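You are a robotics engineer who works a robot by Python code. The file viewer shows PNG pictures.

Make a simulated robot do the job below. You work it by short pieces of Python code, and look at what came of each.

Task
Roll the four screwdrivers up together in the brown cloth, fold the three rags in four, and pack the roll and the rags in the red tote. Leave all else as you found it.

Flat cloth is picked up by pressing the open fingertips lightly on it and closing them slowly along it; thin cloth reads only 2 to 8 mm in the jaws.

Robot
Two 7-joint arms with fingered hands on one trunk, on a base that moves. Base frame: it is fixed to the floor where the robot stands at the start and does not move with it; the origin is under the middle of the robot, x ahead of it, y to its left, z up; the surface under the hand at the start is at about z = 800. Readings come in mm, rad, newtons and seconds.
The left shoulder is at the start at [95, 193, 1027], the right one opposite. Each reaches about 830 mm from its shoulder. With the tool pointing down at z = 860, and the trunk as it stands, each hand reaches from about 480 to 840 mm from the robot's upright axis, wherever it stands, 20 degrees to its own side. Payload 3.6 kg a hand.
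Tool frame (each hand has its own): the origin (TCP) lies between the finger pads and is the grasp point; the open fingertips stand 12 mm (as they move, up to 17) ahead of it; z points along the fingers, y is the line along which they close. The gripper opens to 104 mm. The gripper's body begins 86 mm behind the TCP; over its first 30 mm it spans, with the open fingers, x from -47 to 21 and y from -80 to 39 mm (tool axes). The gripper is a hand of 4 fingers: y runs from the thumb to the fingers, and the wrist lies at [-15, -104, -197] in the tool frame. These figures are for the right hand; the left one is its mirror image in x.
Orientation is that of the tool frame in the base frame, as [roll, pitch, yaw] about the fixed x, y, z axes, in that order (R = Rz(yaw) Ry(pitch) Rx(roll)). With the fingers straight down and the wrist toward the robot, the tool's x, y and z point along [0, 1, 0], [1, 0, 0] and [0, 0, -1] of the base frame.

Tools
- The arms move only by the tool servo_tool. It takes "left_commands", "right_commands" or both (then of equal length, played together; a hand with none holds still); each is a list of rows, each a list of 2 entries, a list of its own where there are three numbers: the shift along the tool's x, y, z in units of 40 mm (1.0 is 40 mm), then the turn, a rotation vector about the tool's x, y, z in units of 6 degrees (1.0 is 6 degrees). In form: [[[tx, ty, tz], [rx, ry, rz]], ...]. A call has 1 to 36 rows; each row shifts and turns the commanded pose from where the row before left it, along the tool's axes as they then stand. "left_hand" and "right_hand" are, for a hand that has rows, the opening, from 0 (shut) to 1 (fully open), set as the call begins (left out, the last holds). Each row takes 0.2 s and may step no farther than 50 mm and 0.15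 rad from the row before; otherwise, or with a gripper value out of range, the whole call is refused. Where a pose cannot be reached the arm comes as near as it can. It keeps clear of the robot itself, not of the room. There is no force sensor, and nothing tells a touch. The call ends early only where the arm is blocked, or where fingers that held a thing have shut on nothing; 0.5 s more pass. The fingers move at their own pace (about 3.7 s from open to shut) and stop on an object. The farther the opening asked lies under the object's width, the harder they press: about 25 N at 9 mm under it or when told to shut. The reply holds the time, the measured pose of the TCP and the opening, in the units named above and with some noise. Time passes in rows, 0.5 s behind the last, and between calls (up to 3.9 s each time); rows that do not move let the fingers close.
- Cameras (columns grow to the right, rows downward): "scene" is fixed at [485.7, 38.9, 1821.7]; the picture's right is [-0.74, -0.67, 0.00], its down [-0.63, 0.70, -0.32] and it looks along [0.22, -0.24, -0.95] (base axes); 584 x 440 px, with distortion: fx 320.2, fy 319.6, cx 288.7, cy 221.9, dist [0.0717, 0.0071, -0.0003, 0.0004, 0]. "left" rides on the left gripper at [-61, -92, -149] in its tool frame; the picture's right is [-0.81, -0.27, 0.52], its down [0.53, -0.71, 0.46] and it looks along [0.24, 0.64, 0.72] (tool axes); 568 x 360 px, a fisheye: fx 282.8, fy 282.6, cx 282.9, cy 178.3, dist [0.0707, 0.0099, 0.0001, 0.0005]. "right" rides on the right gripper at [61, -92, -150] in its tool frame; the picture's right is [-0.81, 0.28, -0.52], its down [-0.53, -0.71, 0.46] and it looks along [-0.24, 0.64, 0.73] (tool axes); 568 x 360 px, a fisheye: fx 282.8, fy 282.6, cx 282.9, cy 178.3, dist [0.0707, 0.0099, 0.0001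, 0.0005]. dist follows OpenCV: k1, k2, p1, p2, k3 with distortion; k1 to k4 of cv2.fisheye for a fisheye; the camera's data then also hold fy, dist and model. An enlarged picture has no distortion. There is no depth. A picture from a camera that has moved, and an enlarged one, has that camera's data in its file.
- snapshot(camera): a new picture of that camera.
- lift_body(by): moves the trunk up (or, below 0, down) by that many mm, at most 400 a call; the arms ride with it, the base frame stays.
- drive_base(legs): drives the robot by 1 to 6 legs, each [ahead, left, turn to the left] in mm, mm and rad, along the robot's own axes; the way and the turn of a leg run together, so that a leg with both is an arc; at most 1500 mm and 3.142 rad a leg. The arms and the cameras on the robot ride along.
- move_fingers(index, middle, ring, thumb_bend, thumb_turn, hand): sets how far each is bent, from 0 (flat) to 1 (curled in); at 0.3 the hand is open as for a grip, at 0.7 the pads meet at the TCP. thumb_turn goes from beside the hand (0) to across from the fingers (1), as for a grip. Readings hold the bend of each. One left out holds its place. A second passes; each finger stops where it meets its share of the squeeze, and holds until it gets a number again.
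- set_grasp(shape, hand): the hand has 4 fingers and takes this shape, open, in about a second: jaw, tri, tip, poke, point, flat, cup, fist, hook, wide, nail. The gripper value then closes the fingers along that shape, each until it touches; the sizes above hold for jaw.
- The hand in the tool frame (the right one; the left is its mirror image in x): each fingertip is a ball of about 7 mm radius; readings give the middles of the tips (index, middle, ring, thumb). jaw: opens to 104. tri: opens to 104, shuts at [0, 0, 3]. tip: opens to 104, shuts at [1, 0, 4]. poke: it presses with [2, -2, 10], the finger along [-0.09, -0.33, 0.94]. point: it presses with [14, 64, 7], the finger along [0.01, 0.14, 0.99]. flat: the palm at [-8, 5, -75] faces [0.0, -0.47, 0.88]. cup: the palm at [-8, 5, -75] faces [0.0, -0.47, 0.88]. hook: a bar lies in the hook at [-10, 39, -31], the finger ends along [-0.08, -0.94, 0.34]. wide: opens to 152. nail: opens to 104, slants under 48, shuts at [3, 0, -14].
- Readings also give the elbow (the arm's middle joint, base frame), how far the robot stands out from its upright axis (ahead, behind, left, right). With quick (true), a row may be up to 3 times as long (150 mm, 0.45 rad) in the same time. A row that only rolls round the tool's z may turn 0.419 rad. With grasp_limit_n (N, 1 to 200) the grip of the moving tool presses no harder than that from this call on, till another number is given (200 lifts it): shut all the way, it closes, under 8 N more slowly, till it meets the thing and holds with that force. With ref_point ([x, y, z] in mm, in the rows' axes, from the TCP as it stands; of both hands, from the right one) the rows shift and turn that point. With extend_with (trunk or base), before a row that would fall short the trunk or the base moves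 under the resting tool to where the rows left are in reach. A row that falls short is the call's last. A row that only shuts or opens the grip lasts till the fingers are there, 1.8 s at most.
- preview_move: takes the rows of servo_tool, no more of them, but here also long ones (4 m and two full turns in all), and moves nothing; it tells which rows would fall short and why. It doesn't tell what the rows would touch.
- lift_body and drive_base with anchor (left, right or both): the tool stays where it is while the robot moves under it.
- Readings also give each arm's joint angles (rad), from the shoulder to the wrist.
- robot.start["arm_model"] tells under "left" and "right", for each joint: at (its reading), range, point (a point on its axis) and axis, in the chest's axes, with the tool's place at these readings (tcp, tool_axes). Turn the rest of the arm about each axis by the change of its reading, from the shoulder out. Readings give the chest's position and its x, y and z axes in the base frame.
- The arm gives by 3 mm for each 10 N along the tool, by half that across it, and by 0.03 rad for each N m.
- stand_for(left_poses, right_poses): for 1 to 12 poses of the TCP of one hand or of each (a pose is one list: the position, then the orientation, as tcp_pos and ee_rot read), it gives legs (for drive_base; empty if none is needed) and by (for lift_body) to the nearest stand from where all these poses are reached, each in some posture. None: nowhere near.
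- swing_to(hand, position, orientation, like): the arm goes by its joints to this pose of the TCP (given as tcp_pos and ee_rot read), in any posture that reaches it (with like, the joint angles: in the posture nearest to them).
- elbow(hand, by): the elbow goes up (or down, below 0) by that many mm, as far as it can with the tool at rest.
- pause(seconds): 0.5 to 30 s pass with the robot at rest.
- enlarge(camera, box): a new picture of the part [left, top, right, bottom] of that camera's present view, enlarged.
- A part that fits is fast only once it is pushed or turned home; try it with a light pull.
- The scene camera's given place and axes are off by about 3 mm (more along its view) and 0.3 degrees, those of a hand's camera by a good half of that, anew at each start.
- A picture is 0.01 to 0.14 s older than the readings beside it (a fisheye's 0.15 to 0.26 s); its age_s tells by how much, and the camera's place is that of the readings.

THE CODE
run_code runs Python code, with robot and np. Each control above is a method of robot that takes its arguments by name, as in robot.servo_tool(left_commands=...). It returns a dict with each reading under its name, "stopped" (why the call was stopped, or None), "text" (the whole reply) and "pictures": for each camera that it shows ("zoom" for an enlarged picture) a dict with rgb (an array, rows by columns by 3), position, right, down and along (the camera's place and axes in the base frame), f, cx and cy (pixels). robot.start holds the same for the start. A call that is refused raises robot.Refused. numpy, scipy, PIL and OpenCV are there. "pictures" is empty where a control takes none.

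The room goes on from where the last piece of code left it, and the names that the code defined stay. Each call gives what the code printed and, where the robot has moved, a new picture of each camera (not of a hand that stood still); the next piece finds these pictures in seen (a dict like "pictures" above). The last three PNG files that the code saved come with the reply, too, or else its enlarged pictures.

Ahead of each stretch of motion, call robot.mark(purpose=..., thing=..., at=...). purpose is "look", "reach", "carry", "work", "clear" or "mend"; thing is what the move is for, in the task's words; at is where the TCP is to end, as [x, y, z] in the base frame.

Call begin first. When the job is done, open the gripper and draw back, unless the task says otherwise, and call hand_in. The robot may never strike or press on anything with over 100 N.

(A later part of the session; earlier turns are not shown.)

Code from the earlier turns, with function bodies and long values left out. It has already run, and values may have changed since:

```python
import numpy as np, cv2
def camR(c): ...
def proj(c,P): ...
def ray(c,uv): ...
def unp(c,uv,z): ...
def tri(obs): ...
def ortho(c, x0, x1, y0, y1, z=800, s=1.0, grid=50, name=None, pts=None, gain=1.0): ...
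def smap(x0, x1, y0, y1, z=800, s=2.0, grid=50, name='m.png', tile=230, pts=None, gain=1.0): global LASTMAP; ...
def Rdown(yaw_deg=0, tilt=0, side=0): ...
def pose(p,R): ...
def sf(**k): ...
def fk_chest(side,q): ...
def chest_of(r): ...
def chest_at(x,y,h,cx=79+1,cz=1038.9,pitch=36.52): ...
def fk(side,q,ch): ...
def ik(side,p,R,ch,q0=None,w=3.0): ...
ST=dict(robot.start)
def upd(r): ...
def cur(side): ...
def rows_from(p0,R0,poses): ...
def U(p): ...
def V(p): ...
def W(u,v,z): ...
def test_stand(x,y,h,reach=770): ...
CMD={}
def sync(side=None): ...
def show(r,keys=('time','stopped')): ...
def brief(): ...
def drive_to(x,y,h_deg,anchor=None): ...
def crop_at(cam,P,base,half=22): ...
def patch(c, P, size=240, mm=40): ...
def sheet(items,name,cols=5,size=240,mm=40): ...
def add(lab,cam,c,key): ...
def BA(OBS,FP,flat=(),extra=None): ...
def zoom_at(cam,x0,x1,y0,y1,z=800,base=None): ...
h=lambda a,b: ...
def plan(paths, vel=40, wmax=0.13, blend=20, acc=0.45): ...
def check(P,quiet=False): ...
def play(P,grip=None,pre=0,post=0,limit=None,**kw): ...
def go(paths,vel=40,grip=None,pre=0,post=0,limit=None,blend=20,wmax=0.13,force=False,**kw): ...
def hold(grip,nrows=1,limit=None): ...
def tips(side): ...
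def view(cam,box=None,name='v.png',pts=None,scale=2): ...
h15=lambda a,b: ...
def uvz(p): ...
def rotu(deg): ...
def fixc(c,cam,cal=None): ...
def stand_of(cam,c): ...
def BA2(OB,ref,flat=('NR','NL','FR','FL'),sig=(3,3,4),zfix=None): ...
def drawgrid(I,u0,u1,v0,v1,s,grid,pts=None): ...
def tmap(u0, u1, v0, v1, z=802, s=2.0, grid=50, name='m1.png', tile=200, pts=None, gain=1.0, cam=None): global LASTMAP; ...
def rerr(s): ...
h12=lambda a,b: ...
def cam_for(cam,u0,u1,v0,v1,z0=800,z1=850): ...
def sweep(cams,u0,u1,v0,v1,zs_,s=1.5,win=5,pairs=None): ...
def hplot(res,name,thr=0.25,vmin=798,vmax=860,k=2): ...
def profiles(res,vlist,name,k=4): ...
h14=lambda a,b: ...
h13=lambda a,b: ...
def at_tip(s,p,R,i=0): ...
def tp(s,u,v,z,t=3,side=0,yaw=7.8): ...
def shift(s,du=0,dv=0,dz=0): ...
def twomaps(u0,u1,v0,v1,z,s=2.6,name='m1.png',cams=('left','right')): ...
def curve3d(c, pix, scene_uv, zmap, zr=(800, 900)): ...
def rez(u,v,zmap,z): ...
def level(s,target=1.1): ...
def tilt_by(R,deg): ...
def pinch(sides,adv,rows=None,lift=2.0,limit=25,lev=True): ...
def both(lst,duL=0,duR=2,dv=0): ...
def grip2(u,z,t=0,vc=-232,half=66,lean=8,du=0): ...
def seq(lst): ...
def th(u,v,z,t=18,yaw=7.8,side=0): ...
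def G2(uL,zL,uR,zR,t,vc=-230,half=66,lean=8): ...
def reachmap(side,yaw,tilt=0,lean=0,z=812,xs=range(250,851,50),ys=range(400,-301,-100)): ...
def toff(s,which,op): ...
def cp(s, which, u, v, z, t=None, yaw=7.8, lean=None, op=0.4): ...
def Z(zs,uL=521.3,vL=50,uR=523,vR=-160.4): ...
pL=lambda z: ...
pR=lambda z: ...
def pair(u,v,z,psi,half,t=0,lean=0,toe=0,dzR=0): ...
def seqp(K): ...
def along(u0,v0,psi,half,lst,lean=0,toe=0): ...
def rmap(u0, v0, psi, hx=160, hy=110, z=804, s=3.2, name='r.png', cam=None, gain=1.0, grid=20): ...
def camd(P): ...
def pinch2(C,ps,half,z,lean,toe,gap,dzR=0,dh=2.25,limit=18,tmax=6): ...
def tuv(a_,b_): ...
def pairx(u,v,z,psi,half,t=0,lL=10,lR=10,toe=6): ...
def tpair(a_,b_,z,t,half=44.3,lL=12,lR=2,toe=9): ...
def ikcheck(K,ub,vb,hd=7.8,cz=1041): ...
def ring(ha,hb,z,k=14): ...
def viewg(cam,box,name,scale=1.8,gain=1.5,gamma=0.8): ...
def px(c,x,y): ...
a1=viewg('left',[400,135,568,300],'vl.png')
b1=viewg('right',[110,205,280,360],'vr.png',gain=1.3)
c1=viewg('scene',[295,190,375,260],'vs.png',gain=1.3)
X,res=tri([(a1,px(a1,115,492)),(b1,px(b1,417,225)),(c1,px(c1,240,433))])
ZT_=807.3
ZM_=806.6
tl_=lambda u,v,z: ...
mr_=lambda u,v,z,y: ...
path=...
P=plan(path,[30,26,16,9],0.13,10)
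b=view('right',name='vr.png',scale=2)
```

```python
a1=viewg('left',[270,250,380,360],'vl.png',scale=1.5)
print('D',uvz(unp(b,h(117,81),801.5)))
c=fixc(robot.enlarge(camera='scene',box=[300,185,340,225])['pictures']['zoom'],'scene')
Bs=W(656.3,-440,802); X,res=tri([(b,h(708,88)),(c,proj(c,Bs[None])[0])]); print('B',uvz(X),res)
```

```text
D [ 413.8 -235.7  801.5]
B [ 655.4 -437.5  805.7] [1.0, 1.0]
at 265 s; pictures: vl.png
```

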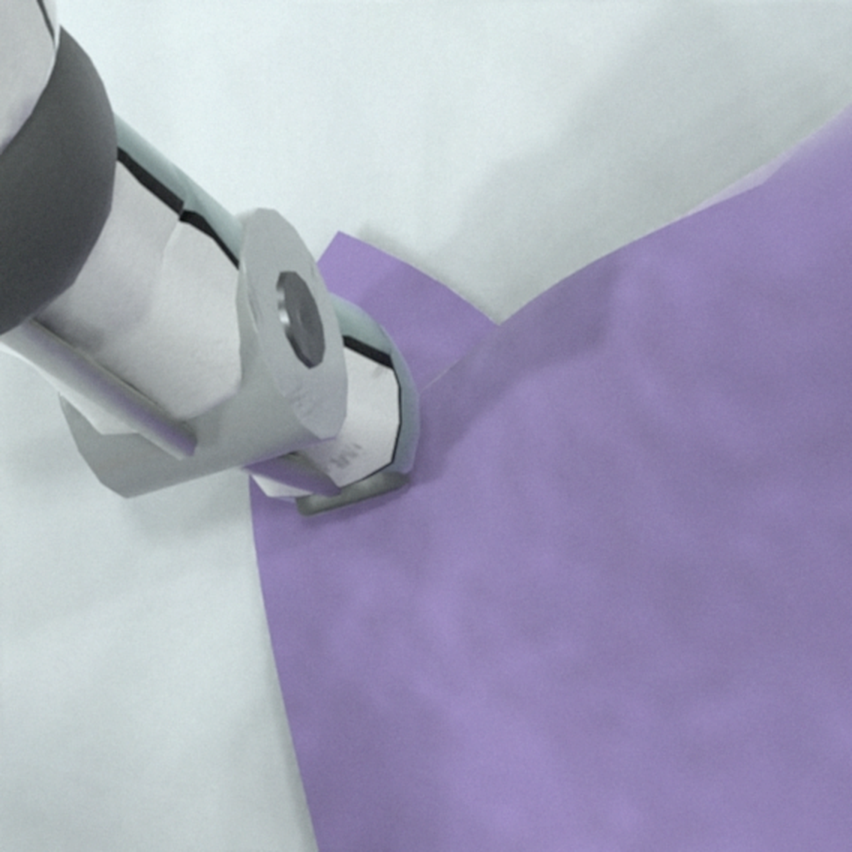

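```python
robot.mark(purpose='work',thing='purple rag',at=[float(x) for x in mr_(647,-490,ZM_,0)[0]])
K=[mr_(430,-477,845,8),mr_(628,-433,858,6),mr_(635,-430,822,6),mr_(635,-430,ZM_,6)]
P=plan({'right':K},[25,42,22,8],0.13,16)
P['left']=[CMD['left']]*len(P['right']); print(camd(P))
if check(P):
    play({'right':P['right']})
    go({'right':[mr_(647,-490,ZM_,-2)]},vel=14)
    brief(); print([uvz(t) for t in tips('right')])
    a=view('left',name='vl.png',scale=2); b=view('right',name='vr.png',scale=2)
    I1=tmap(370,730,-550,-190,z=802,s=3,grid=50,name='m1.png',tile=200,gain=1.3)
```

```text
[284, 281, 251, 213, 178, 147, 122, 104, 93, 88, 85]
11 rows: every row is in reach
5 rows: every row is in reach
left p [ 726.1 -154.9  819.5] uv 698.4 -252.0 err [ 0.  -0.   2.6] rot 0.21 gap 89.6 q [2.346, 0.41, -1.932, 1.196, 1.119, -0.831, 1.075] el [346.0, -23.0, 1060.0]
right p [ 679.7 -388.5  818.3] uv 620.7 -477.2 err [-0.7  1.2  0.9] rot 0.27 gap 42.3 q [2.187, 0.52, -1.529, 1.288, 1.264, -1.251, 0.874] el [421.0, -633.0, 1024.0]
t 269.0 base [1.1, -366.6, 0.138] chest [77.6, -355.0, 1040.8]
[array([ 648.1, -471.8,  809.4]), array([ 647. , -487.6,  808.7]), array([ 647.7, -506.1,  809.5]), array([ 591.9, -475.8,  820.9])]
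at 269 s; pictures: scene, right, vl.png, vr.png, m1.png
```

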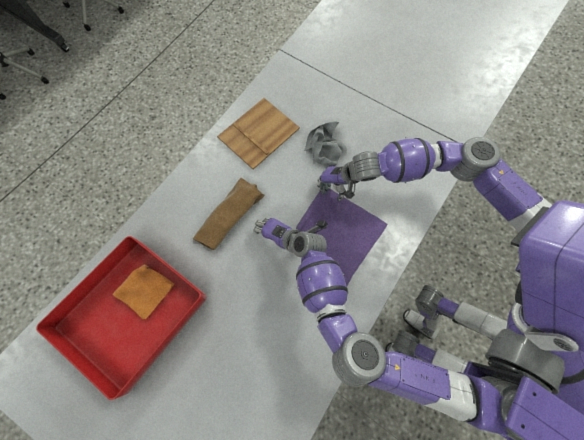

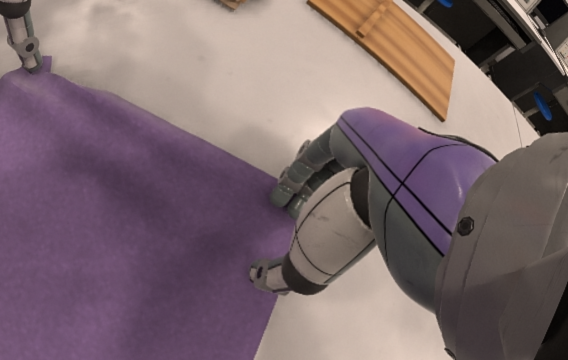

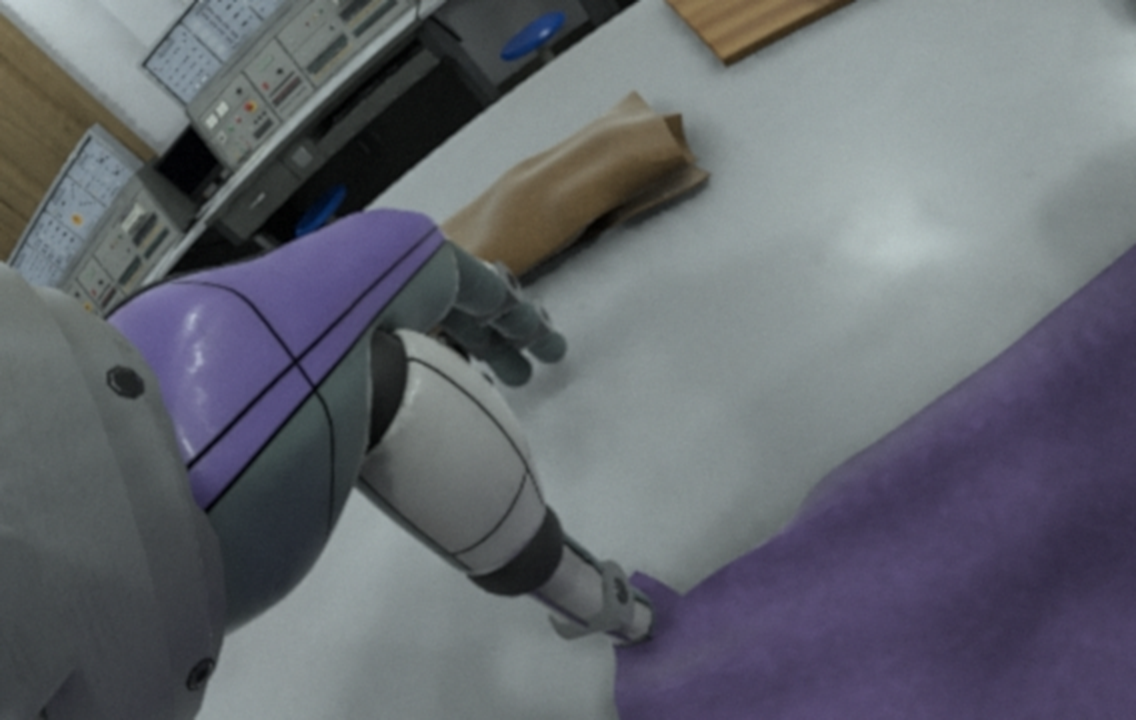

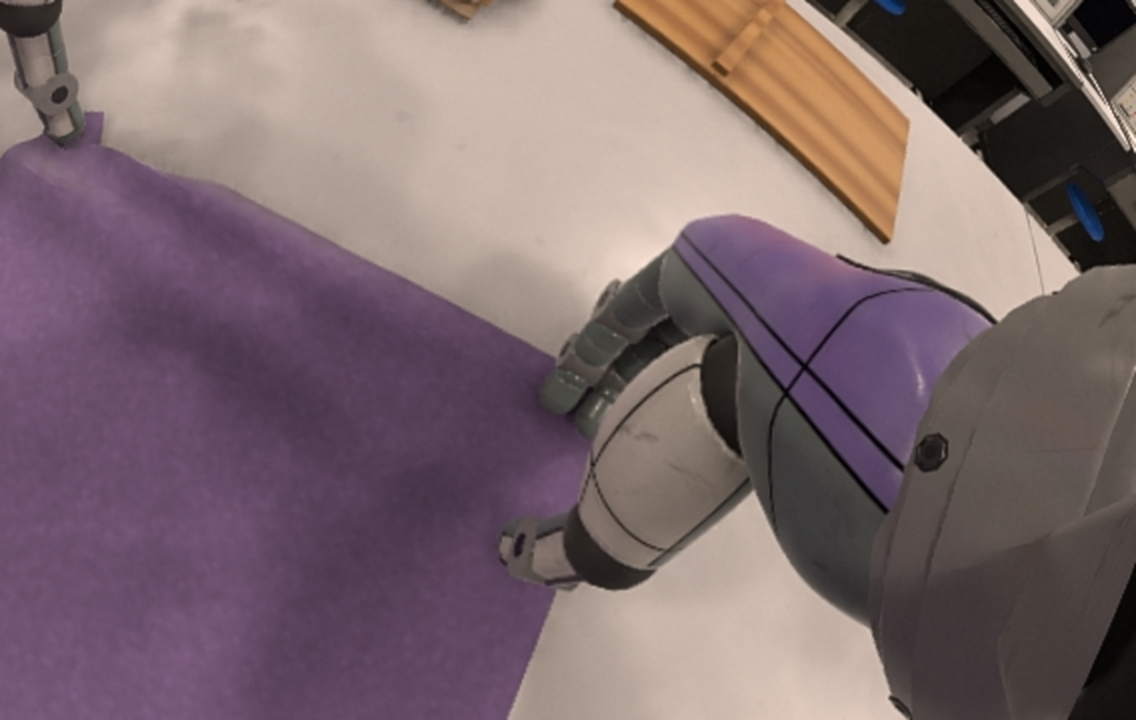

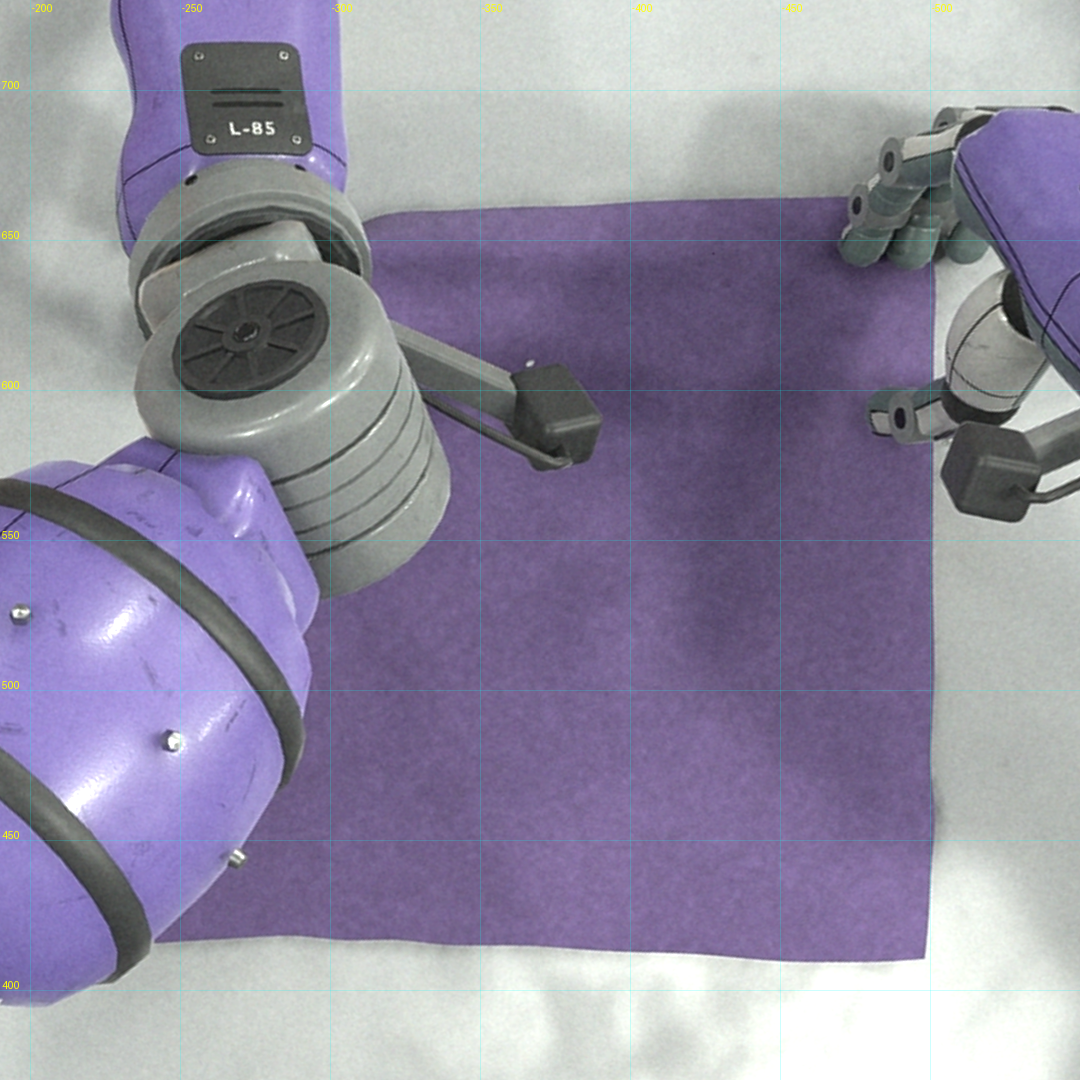

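```python
robot.mark(purpose='reach',thing='purple rag',at=[float(x) for x in W(545,-262,810)])
RL=Rdown(6.3,0.4); RR=Rdown(7.0,0.4)
path={'left':[(W(696,-252,846),Rdown(7.8,7)),(W(560,-261,846),RL),(W(544,-262,832),RL)],
      'right':[(W(616,-477,842),Rdown(6,-9,3)),(W(548,-478,842),RR),(W(538.5,-478,832),RR)]}
go(path,vel=[22,32,16],blend=14,grip={'left':0.56,'right':0.56}); brief()
a=view('left',name='vl.png',scale=2); b=view('right',name='vr.png',scale=2)
I1=tmap(370,730,-550,-190,z=802,s=3,grid=50,name='m1.png',tile=200,gain=1.3)
```

```text
8 rows: every row is in reach
left p [ 574.6 -185.7  832.2] uv 544.1 -262.0 err [0.1 0.  0.2] rot 0.39 gap 58.0 q [2.501, 0.658, -1.948, 1.885, 1.068, -1.11, 1.379] el [297.0, 41.0, 1095.0]
right p [ 598.1 -400.4  831.6] uv 538.2 -477.9 err [-0.3  0.1 -0.4] rot 0.32 gap 58.3 q [2.222, 0.75, -1.593, 1.92, 0.962, -1.332, 1.272] el [393.0, -699.0, 1032.0]
t 271.1 base [1.0, -366.7, 0.138] chest [78.0, -355.0, 1041.2]
at 271 s; pictures: scene, right, left, vl.png, vr.png, m1.png
```

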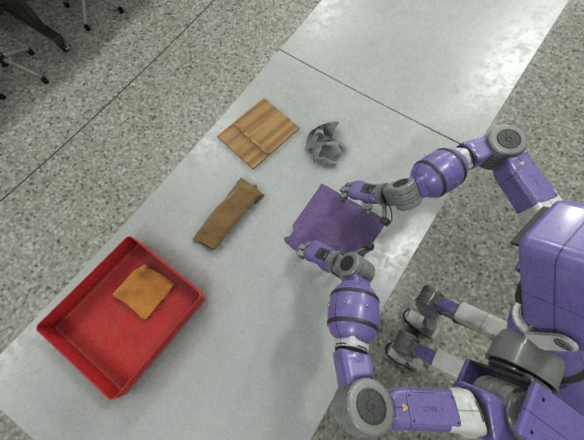

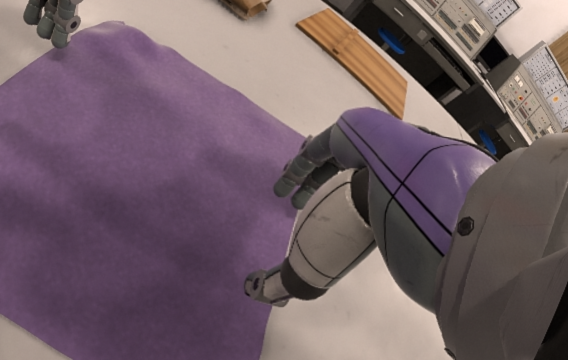

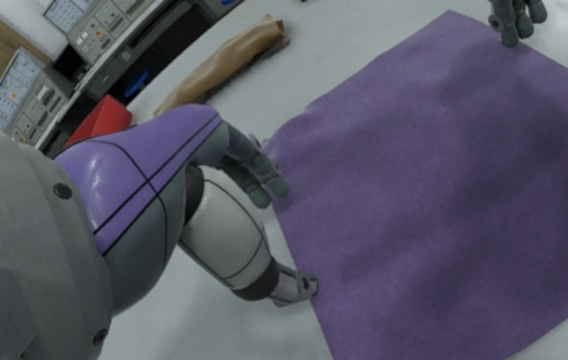

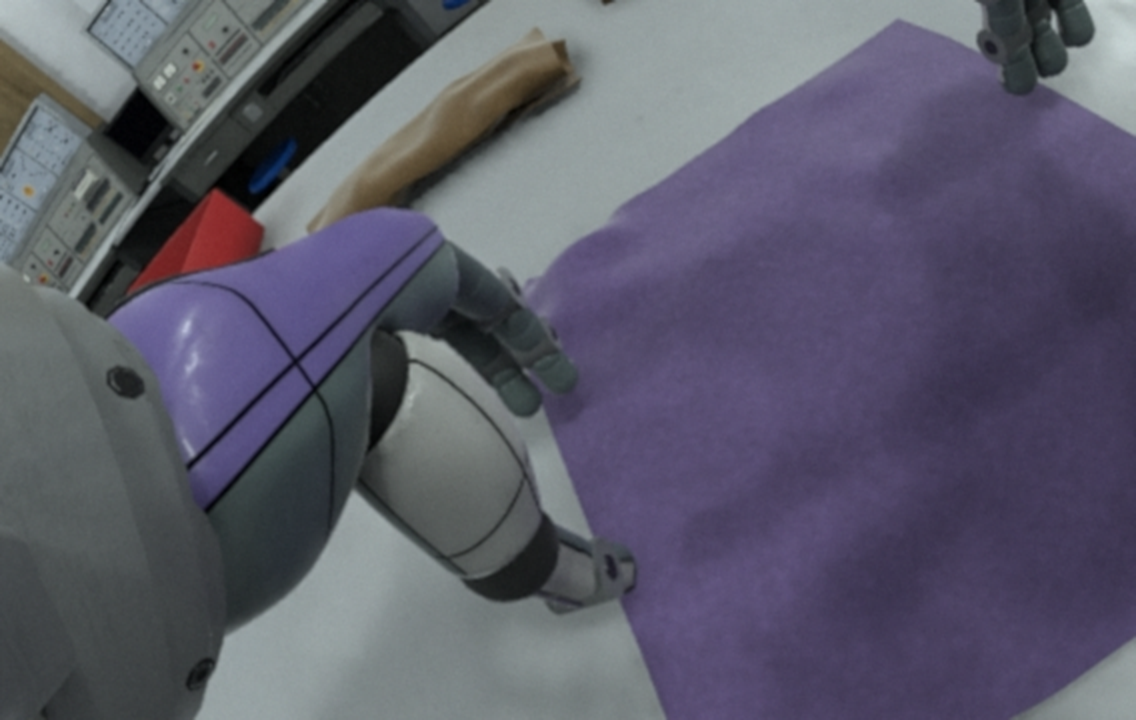

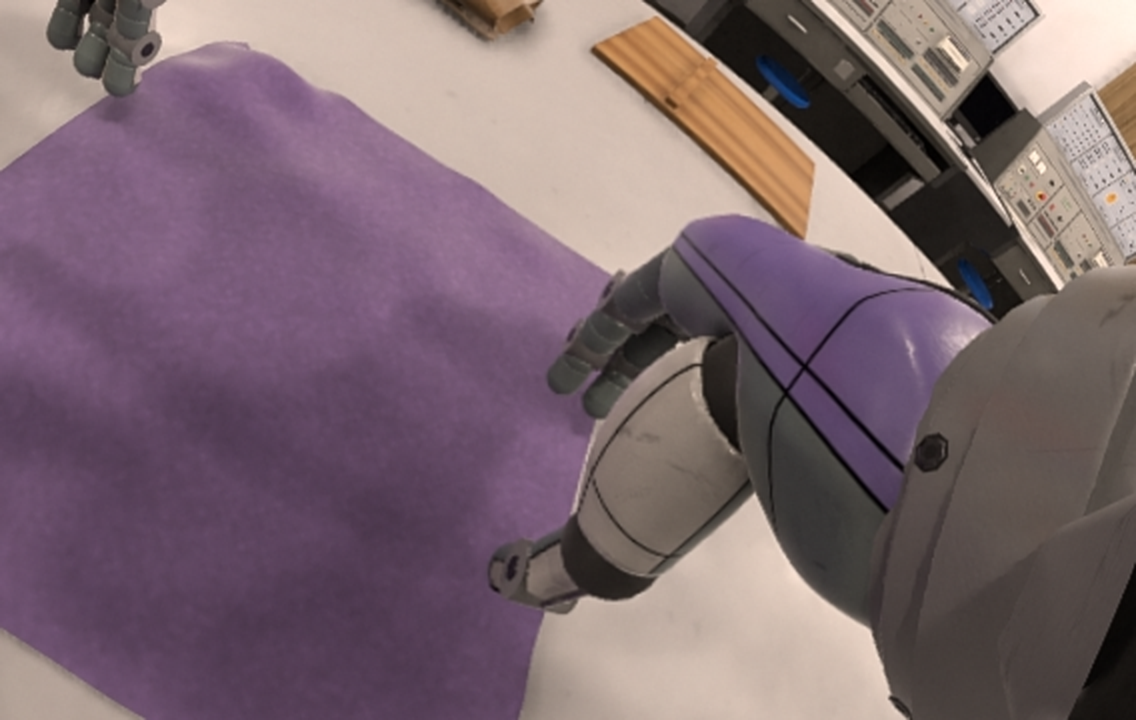

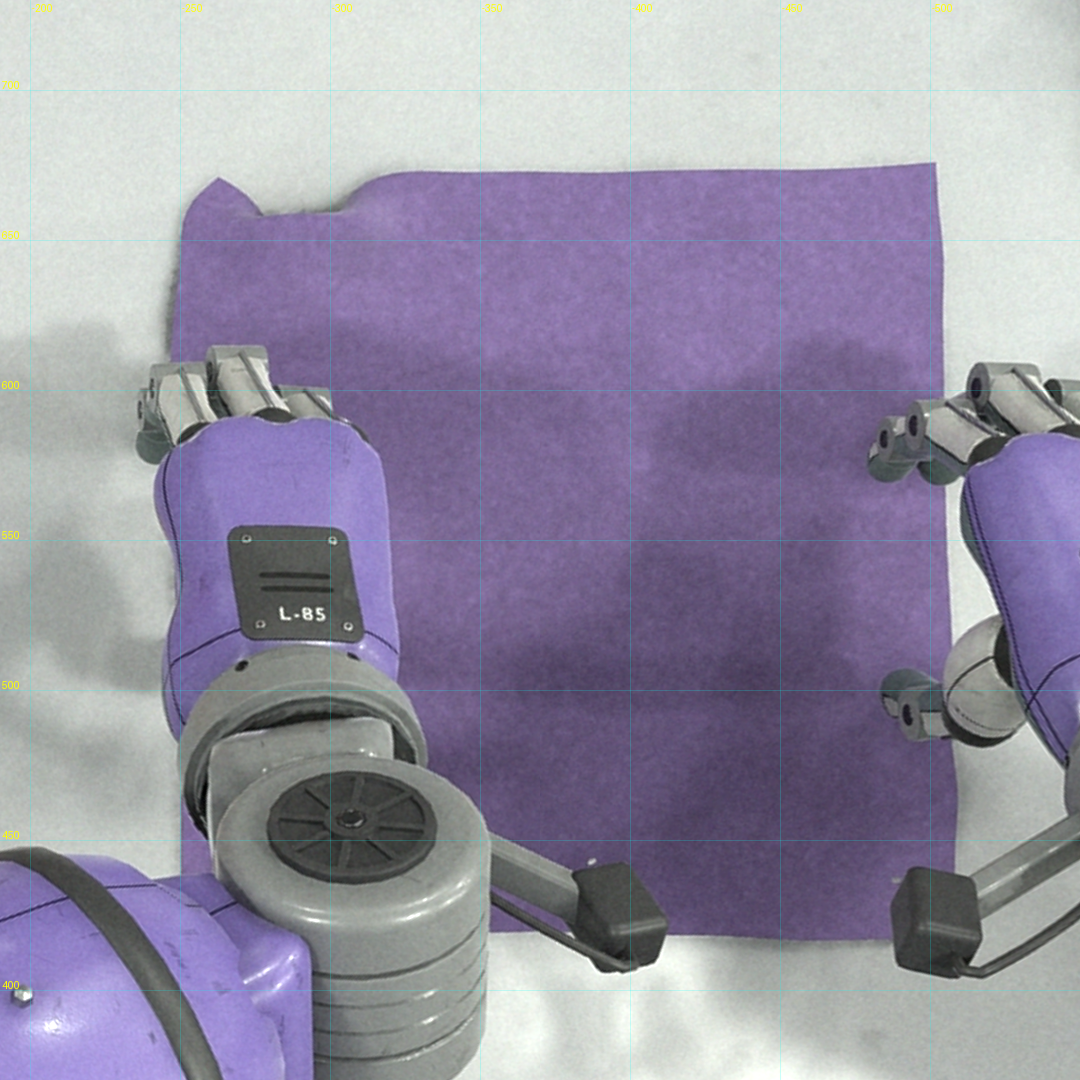

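```python
RL=Rdown(8.3,0.4); RR=Rdown(9.0,0.4)
path={'left':[(W(549,-269,820),RL),(W(549,-269,809.9),RL)],'right':[(W(546,-484,820),RR),(W(546,-484,809.7),RR)]}
go(path,vel=[12,7],blend=4)
for s in('left','right'): print(s,[uvz(t) for t in tips(s)],level(s,0.4),rerr(s))
robot.mark(purpose='work',thing='purple rag',at=[float(x) for x in W(494,-279,822)])
pinch(['left','right'],0,limit=18,lev=False); brief()
a=view('left',name='vl.png',scale=2); b=view('right',name='vr.png',scale=2)
I1=tmap(370,730,-550,-190,z=802,s=3,grid=50,name='m1.png',tile=200,gain=1.3)
```

```text
4 rows: every row is in reach
left [array([ 585.5, -274.5,  809.3]), array([ 585.6, -257.3,  810. ]), array([ 585.7, -241.7,  813.4]), array([ 512.5, -270. ,  809.2])] -0.328274651425525 ([-0.32, 0.0, -0.02], [0.6, 0.4, 3.0])
right [array([ 582. , -477.4,  809. ]), array([ 582.3, -493.8,  808.7]), array([ 582.2, -511.4,  812.5]), array([ 508.1, -484.8,  808.9])] -0.16119291298858904 ([0.02, -0.12, 0.22], [0.1, 0.2, 2.8])
left bend [0.7, 0.71, 0.72, 0.69, 1.0] [[-6.1, 2.5, 4.3], [12.0, 0.8, 4.0], [27.2, 0.0, -0.5], [-0.5, -10.7, 3.9]] ([-0.21, 0.0, -0.02], [-0.0, -0.3, 1.6])
right bend [0.7, 0.71, 0.72, 0.68, 1.0] [[6.0, 1.7, 4.6], [-12.0, -0.3, 4.2], [-27.7, 0.1, -0.1], [-0.6, -11.8, 4.2]] ([0.02, -0.12, 0.22], [-0.5, 0.3, 1.7])
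left p [ 580.4 -192.3  813.5] uv 548.9 -269.3 err [-0.  -0.3  1.6] rot 0.21 gap 0.0 q [2.452, 0.62, -1.95, 1.852, 1.025, -1.117, 1.433] el [307.0, 32.0, 1085.0]
right p [ 606.1 -405.1  813.4] uv 545.5 -483.6 err [-0.5  0.3  1.7] rot 0.25 gap 0.0 q [2.182, 0.761, -1.602, 1.89, 0.932, -1.269, 1.222] el [391.0, -702.0, 1022.0]
t 277.8 base [1.1, -366.7, 0.138] chest [77.7, -355.0, 1041.2]
at 278 s; pictures: scene, right, left, vl.png, vr.png, m1.png
```

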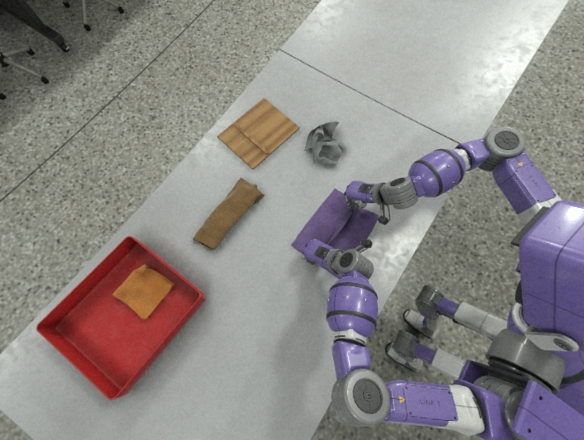

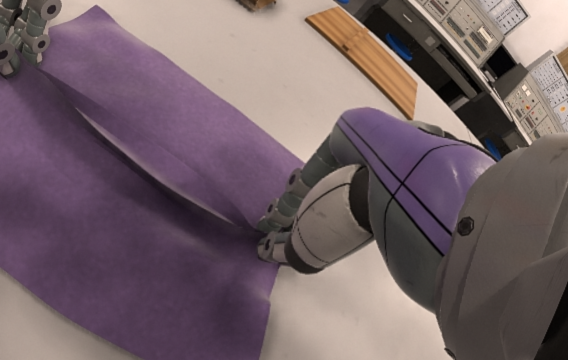

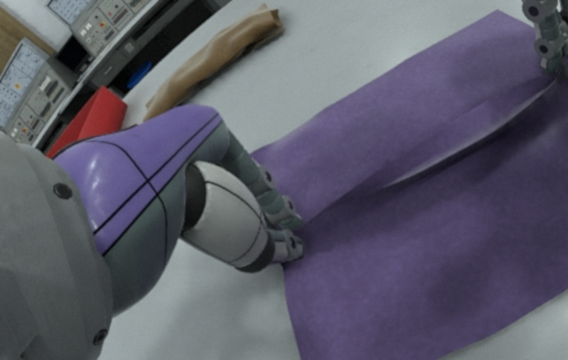

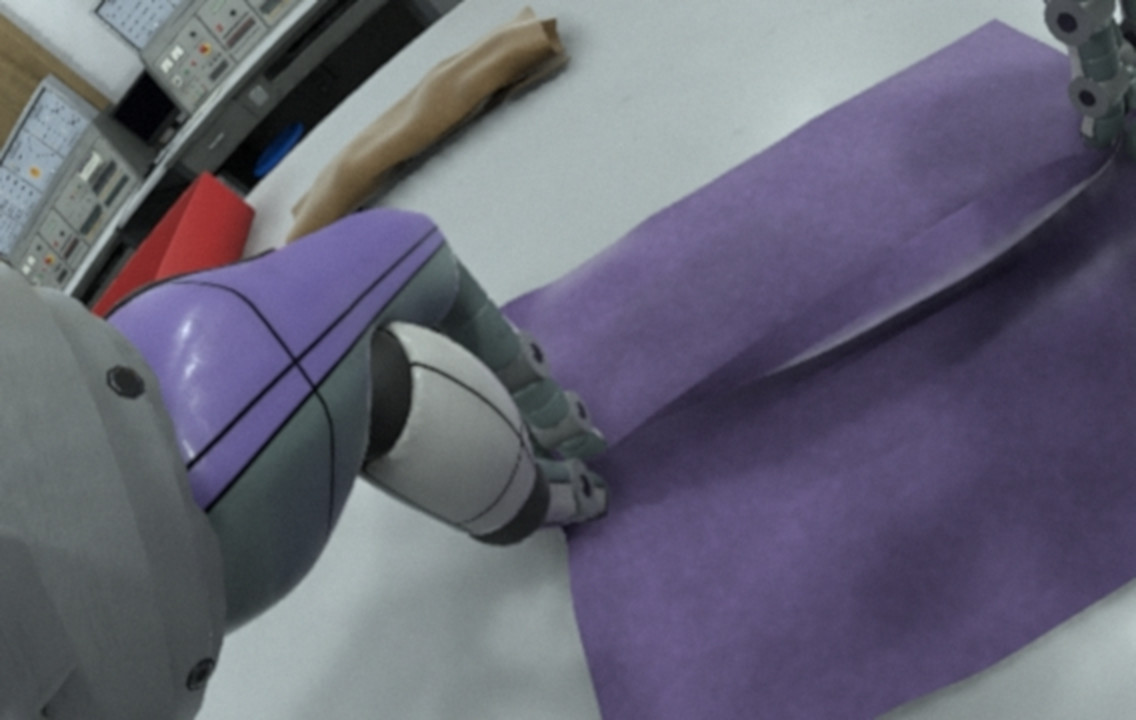

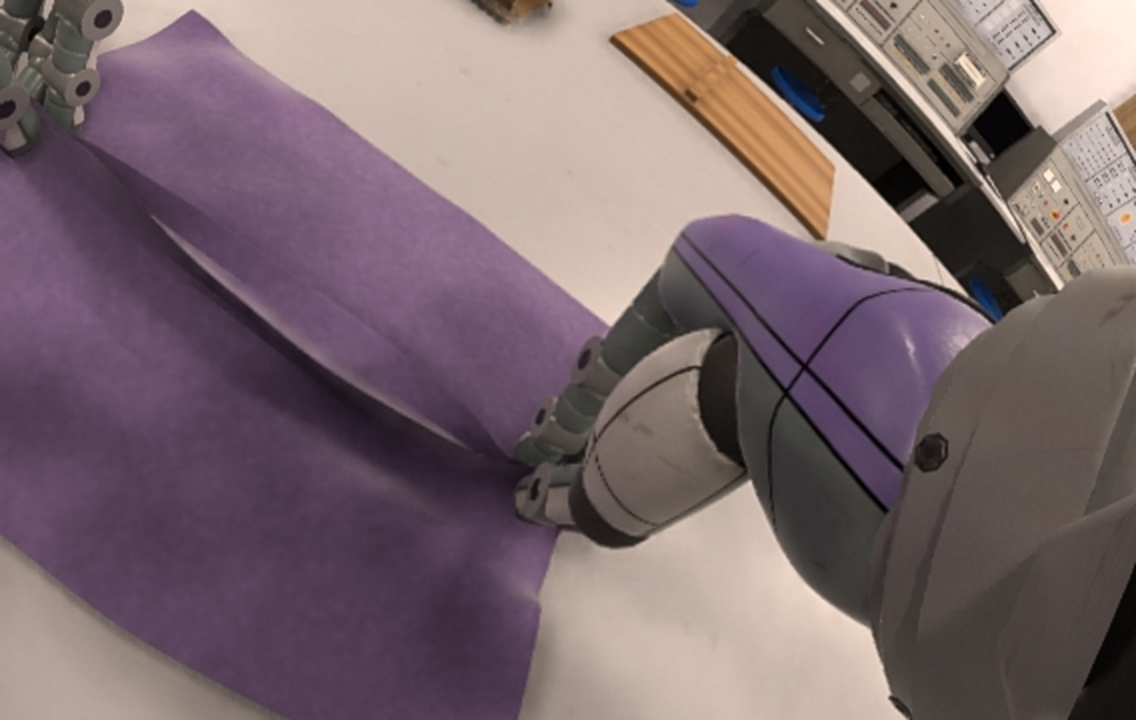

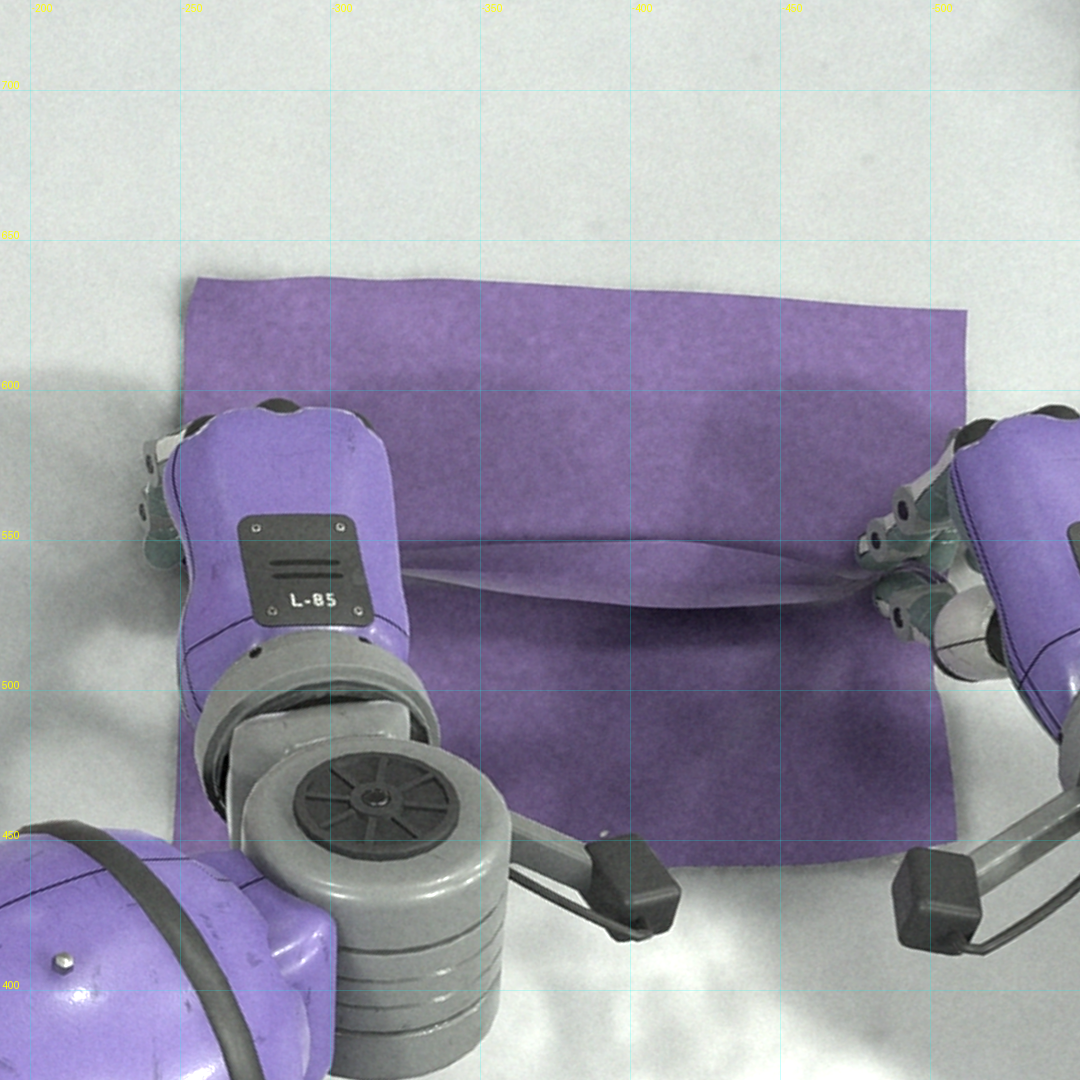

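```python
K=[pair(547.5,-376.5,850,0.8,107.5),pair(562,-355,900,18,107.5),pair(600,-320,915,45,107.5,t=3)]
P=plan(seqp(K),[12,25,25],0.12,24)
if check(P):
    play(P); brief()
    for s in('left','right'): print(s,ST[s+'_bend'])
    a=view('left',name='vl.png',scale=2); b=view('right',name='vr.png',scale=2)
    I1=tmap(420,780,-520,-160,z=850,s=3,grid=50,name='m1.png',tile=200,gain=1.3)
```

```text
11 rows: every row is in reach
left p [ 552.5 -170.5  915.2] uv 524.2 -243.9 err [0.2 0.1 0.2] rot 0.19 gap 0.0 q [2.67, 0.454, -1.906, 1.789, 1.328, -1.693, 2.032] el [315.0, -14.0, 1151.0]
right p [ 723.1 -299.7  915.1] uv 675.7 -395.1 err [-0.4  0.9  0.1] rot 0.33 gap 0.0 q [2.262, 0.29, -1.367, 0.862, 1.627, -1.093, -0.239] el [433.0, -562.0, 1052.0]
t 280.7 base [1.1, -366.7, 0.138] chest [78.2, -355.1, 1041.1]
left [0.7, 0.71, 0.72, 0.69, 1.0]
right [0.7, 0.72, 0.72, 0.68, 1.0]
at 282 s; pictures: scene, right, left, vl.png, vr.png, m1.png
```

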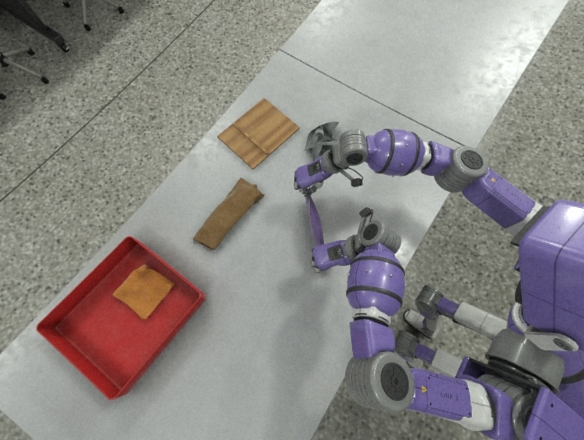

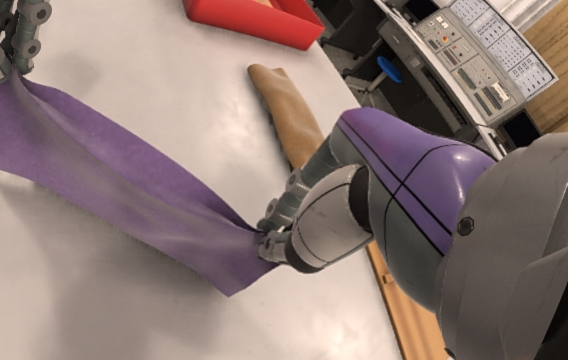

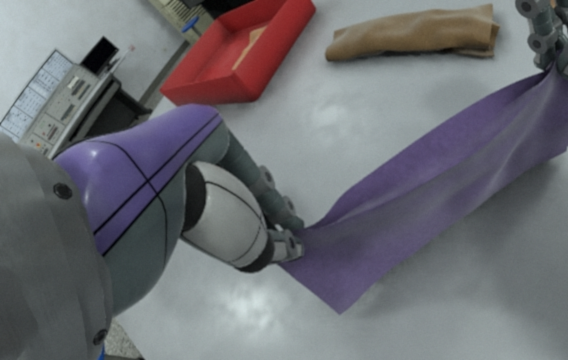

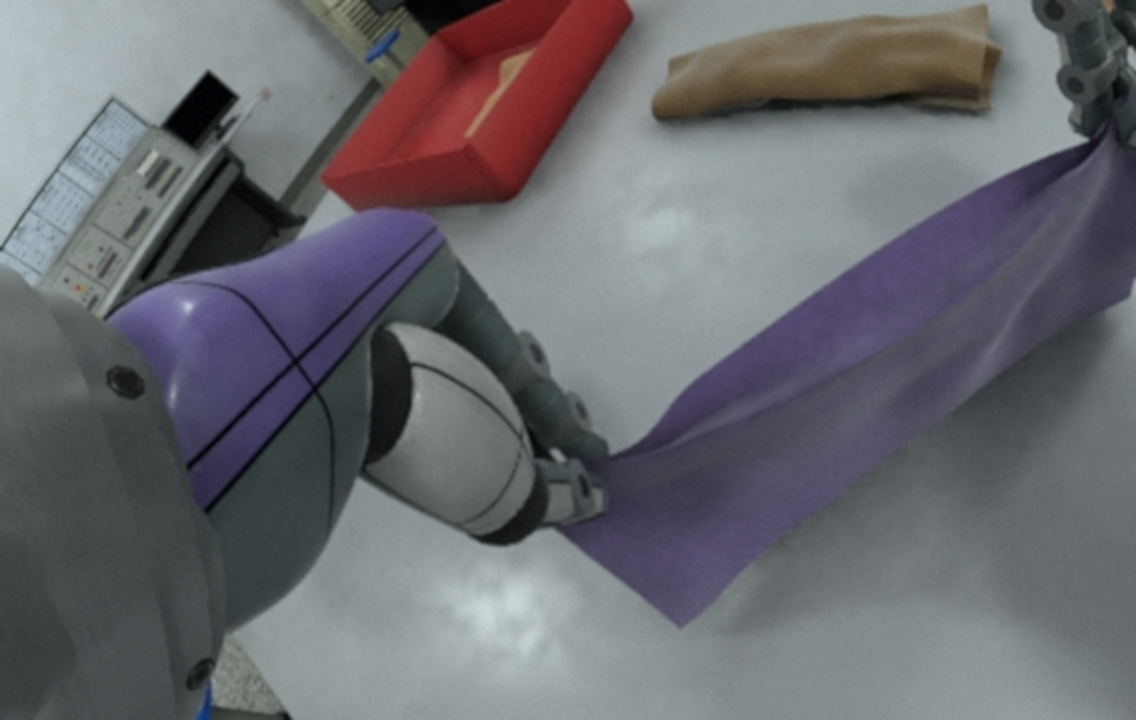

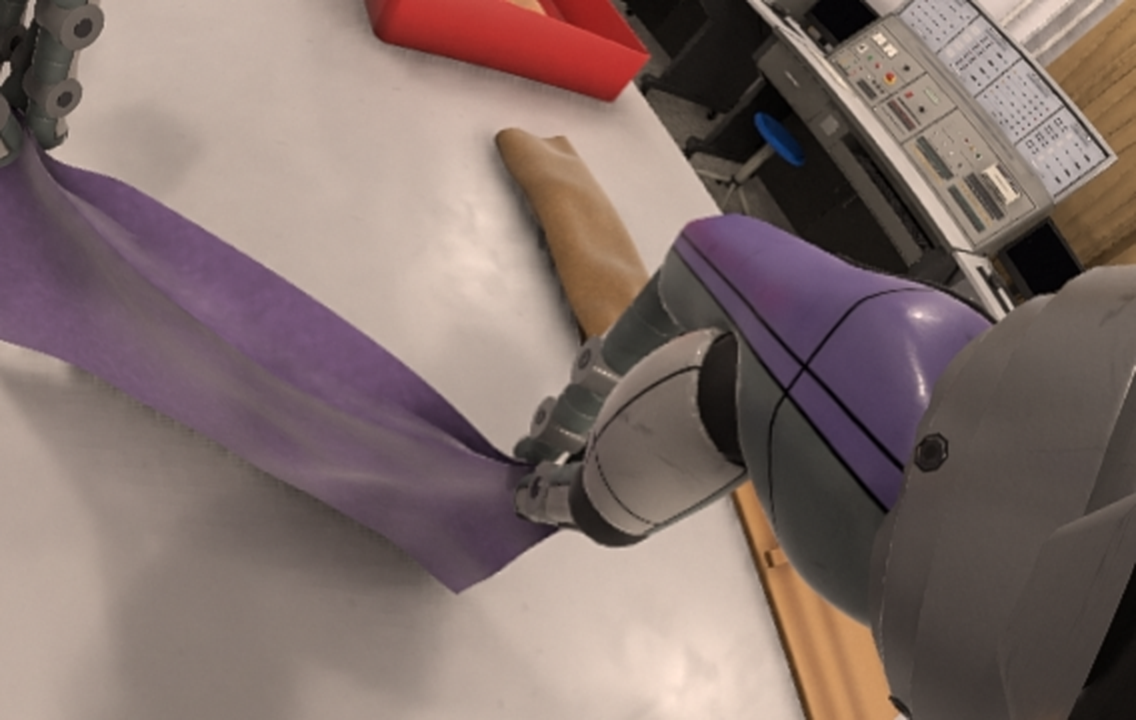

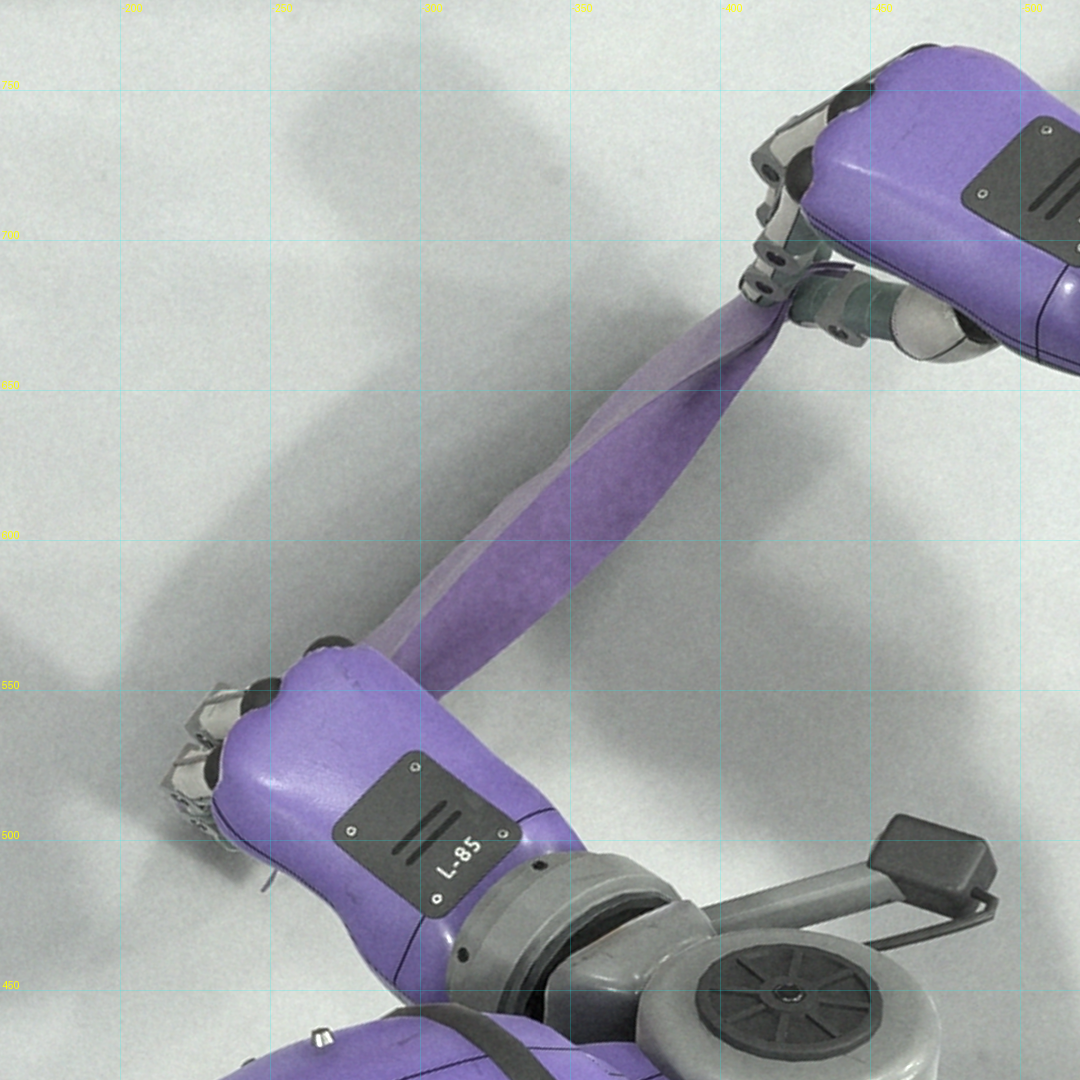

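```python
X,res=tri([(a,h(1130,297)),(b,h(457,593))]); print(uvz(X),res)
a1=viewg('left',[440,30,568,170],'vl.png',scale=1.6); b1=viewg('right',[0,30,130,190],'vr.png',scale=1.6,gain=1.2)
```

```text
[ 672.6 -419.1  817.1] [1.5, 1.5]
at 282 s; pictures: vl.png, vr.png
```

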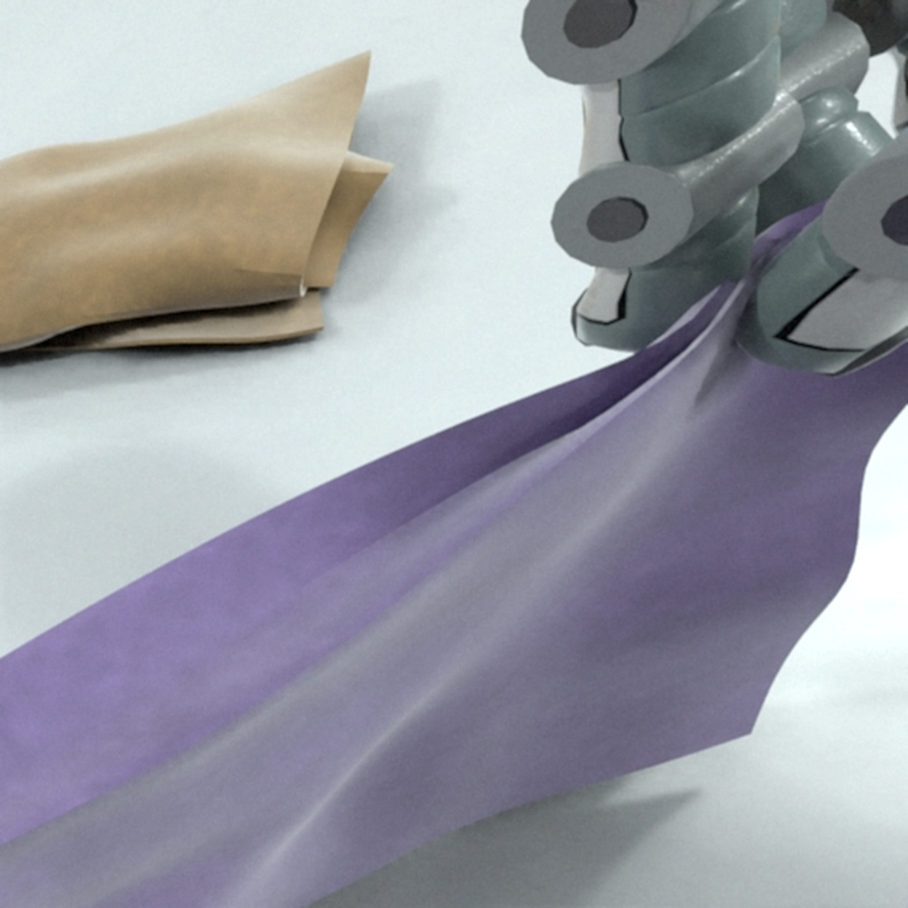

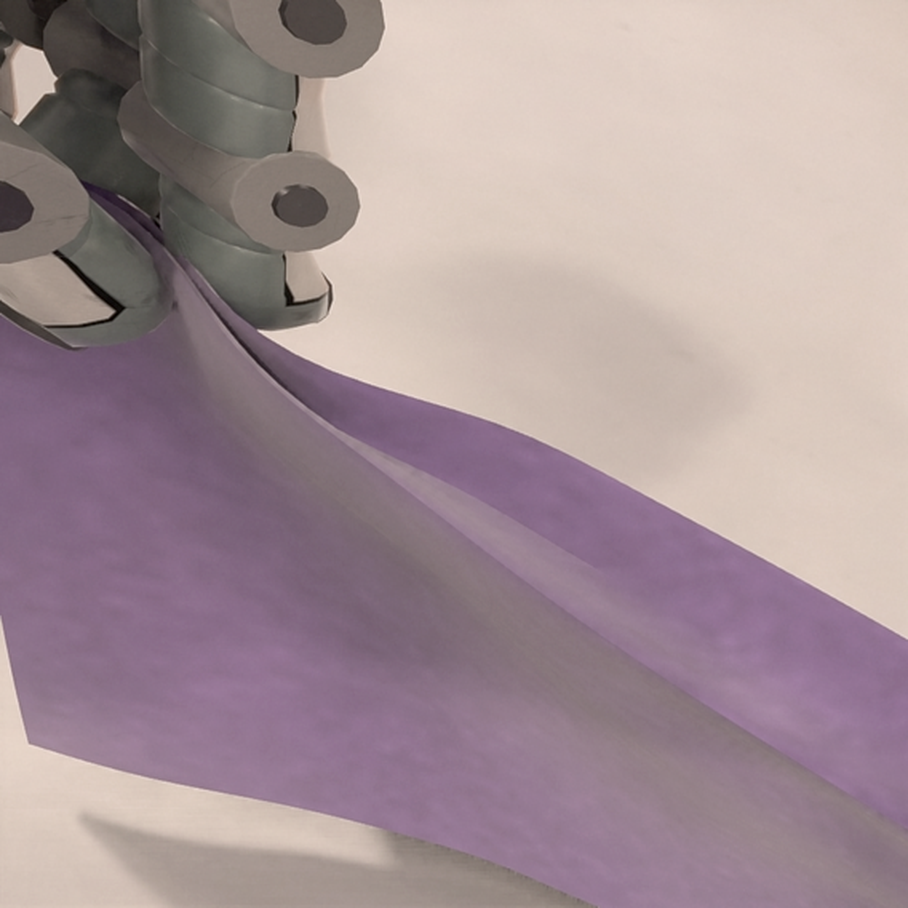

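```python
brief()
K=along(600,-320,45,107.5,[(10,899,4),(55,878,7),(102,846,11),(136,822,14)])
P=plan(seqp(K),[14,16,16,12],0.12,14)
K2=along(600,-320,45,107.5,[(139,822,14),(143,822,14),(147,822,14),(151,822,13),(155,822,12),(159,822,12),(163,822,12),(166,823,12)])
P2=seqp(K2)
if check({s:P[s]+P2[s] for s in P}):
    play(P)
    robot.mark(purpose='clear',thing='purple rag',at=[float(x) for x in K2[-1]['left'][0]])
    play(P2,grip={'left':0.45,'right':0.45}); brief()
    a=view('left',name='vl.png',scale=2); b=view('right',name='vr.png',scale=2)
    rmap(527,-392,45,name='r1.png',gain=1.3)
```

```text
left p [ 552.5 -170.5  915.2] uv 524.2 -243.9 err [0.2 0.1 0.2] rot 0.19 gap 0.0 q [2.67, 0.454, -1.906, 1.789, 1.328, -1.693, 2.032] el [315.0, -14.0, 1151.0]
right p [ 723.1 -299.7  915.1] uv 675.7 -395.1 err [-0.4  0.9  0.1] rot 0.33 gap 0.0 q [2.262, 0.29, -1.367, 0.862, 1.627, -1.093, -0.239] el [433.0, -562.0, 1052.0]
t 280.7 base [1.1, -366.7, 0.138] chest [78.2, -355.1, 1041.1]
20 rows: every row is in reach
left p [ 451.8 -303.1  823.3] uv 406.5 -361.6 err [-0.1 -0.3  0.3] rot 0.39 gap 47.0 q [2.555, -0.009, -1.97, 1.976, 1.384, -1.848, 2.686] el [365.0, -150.0, 1126.0]
right p [ 622.7 -432.3  823.4] uv 558.3 -512.8 err [-0.4  0.5  0.4] rot 0.16 gap 47.0 q [1.979, 0.991, -1.381, 1.751, 1.492, -0.742, -0.054] el [344.0, -760.0, 992.0]
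t 286.7 base [1.1, -366.7, 0.138] chest [77.8, -355.1, 1042.1]
at 287 s; pictures: scene, right, left, vl.png, vr.png, r1.png
```

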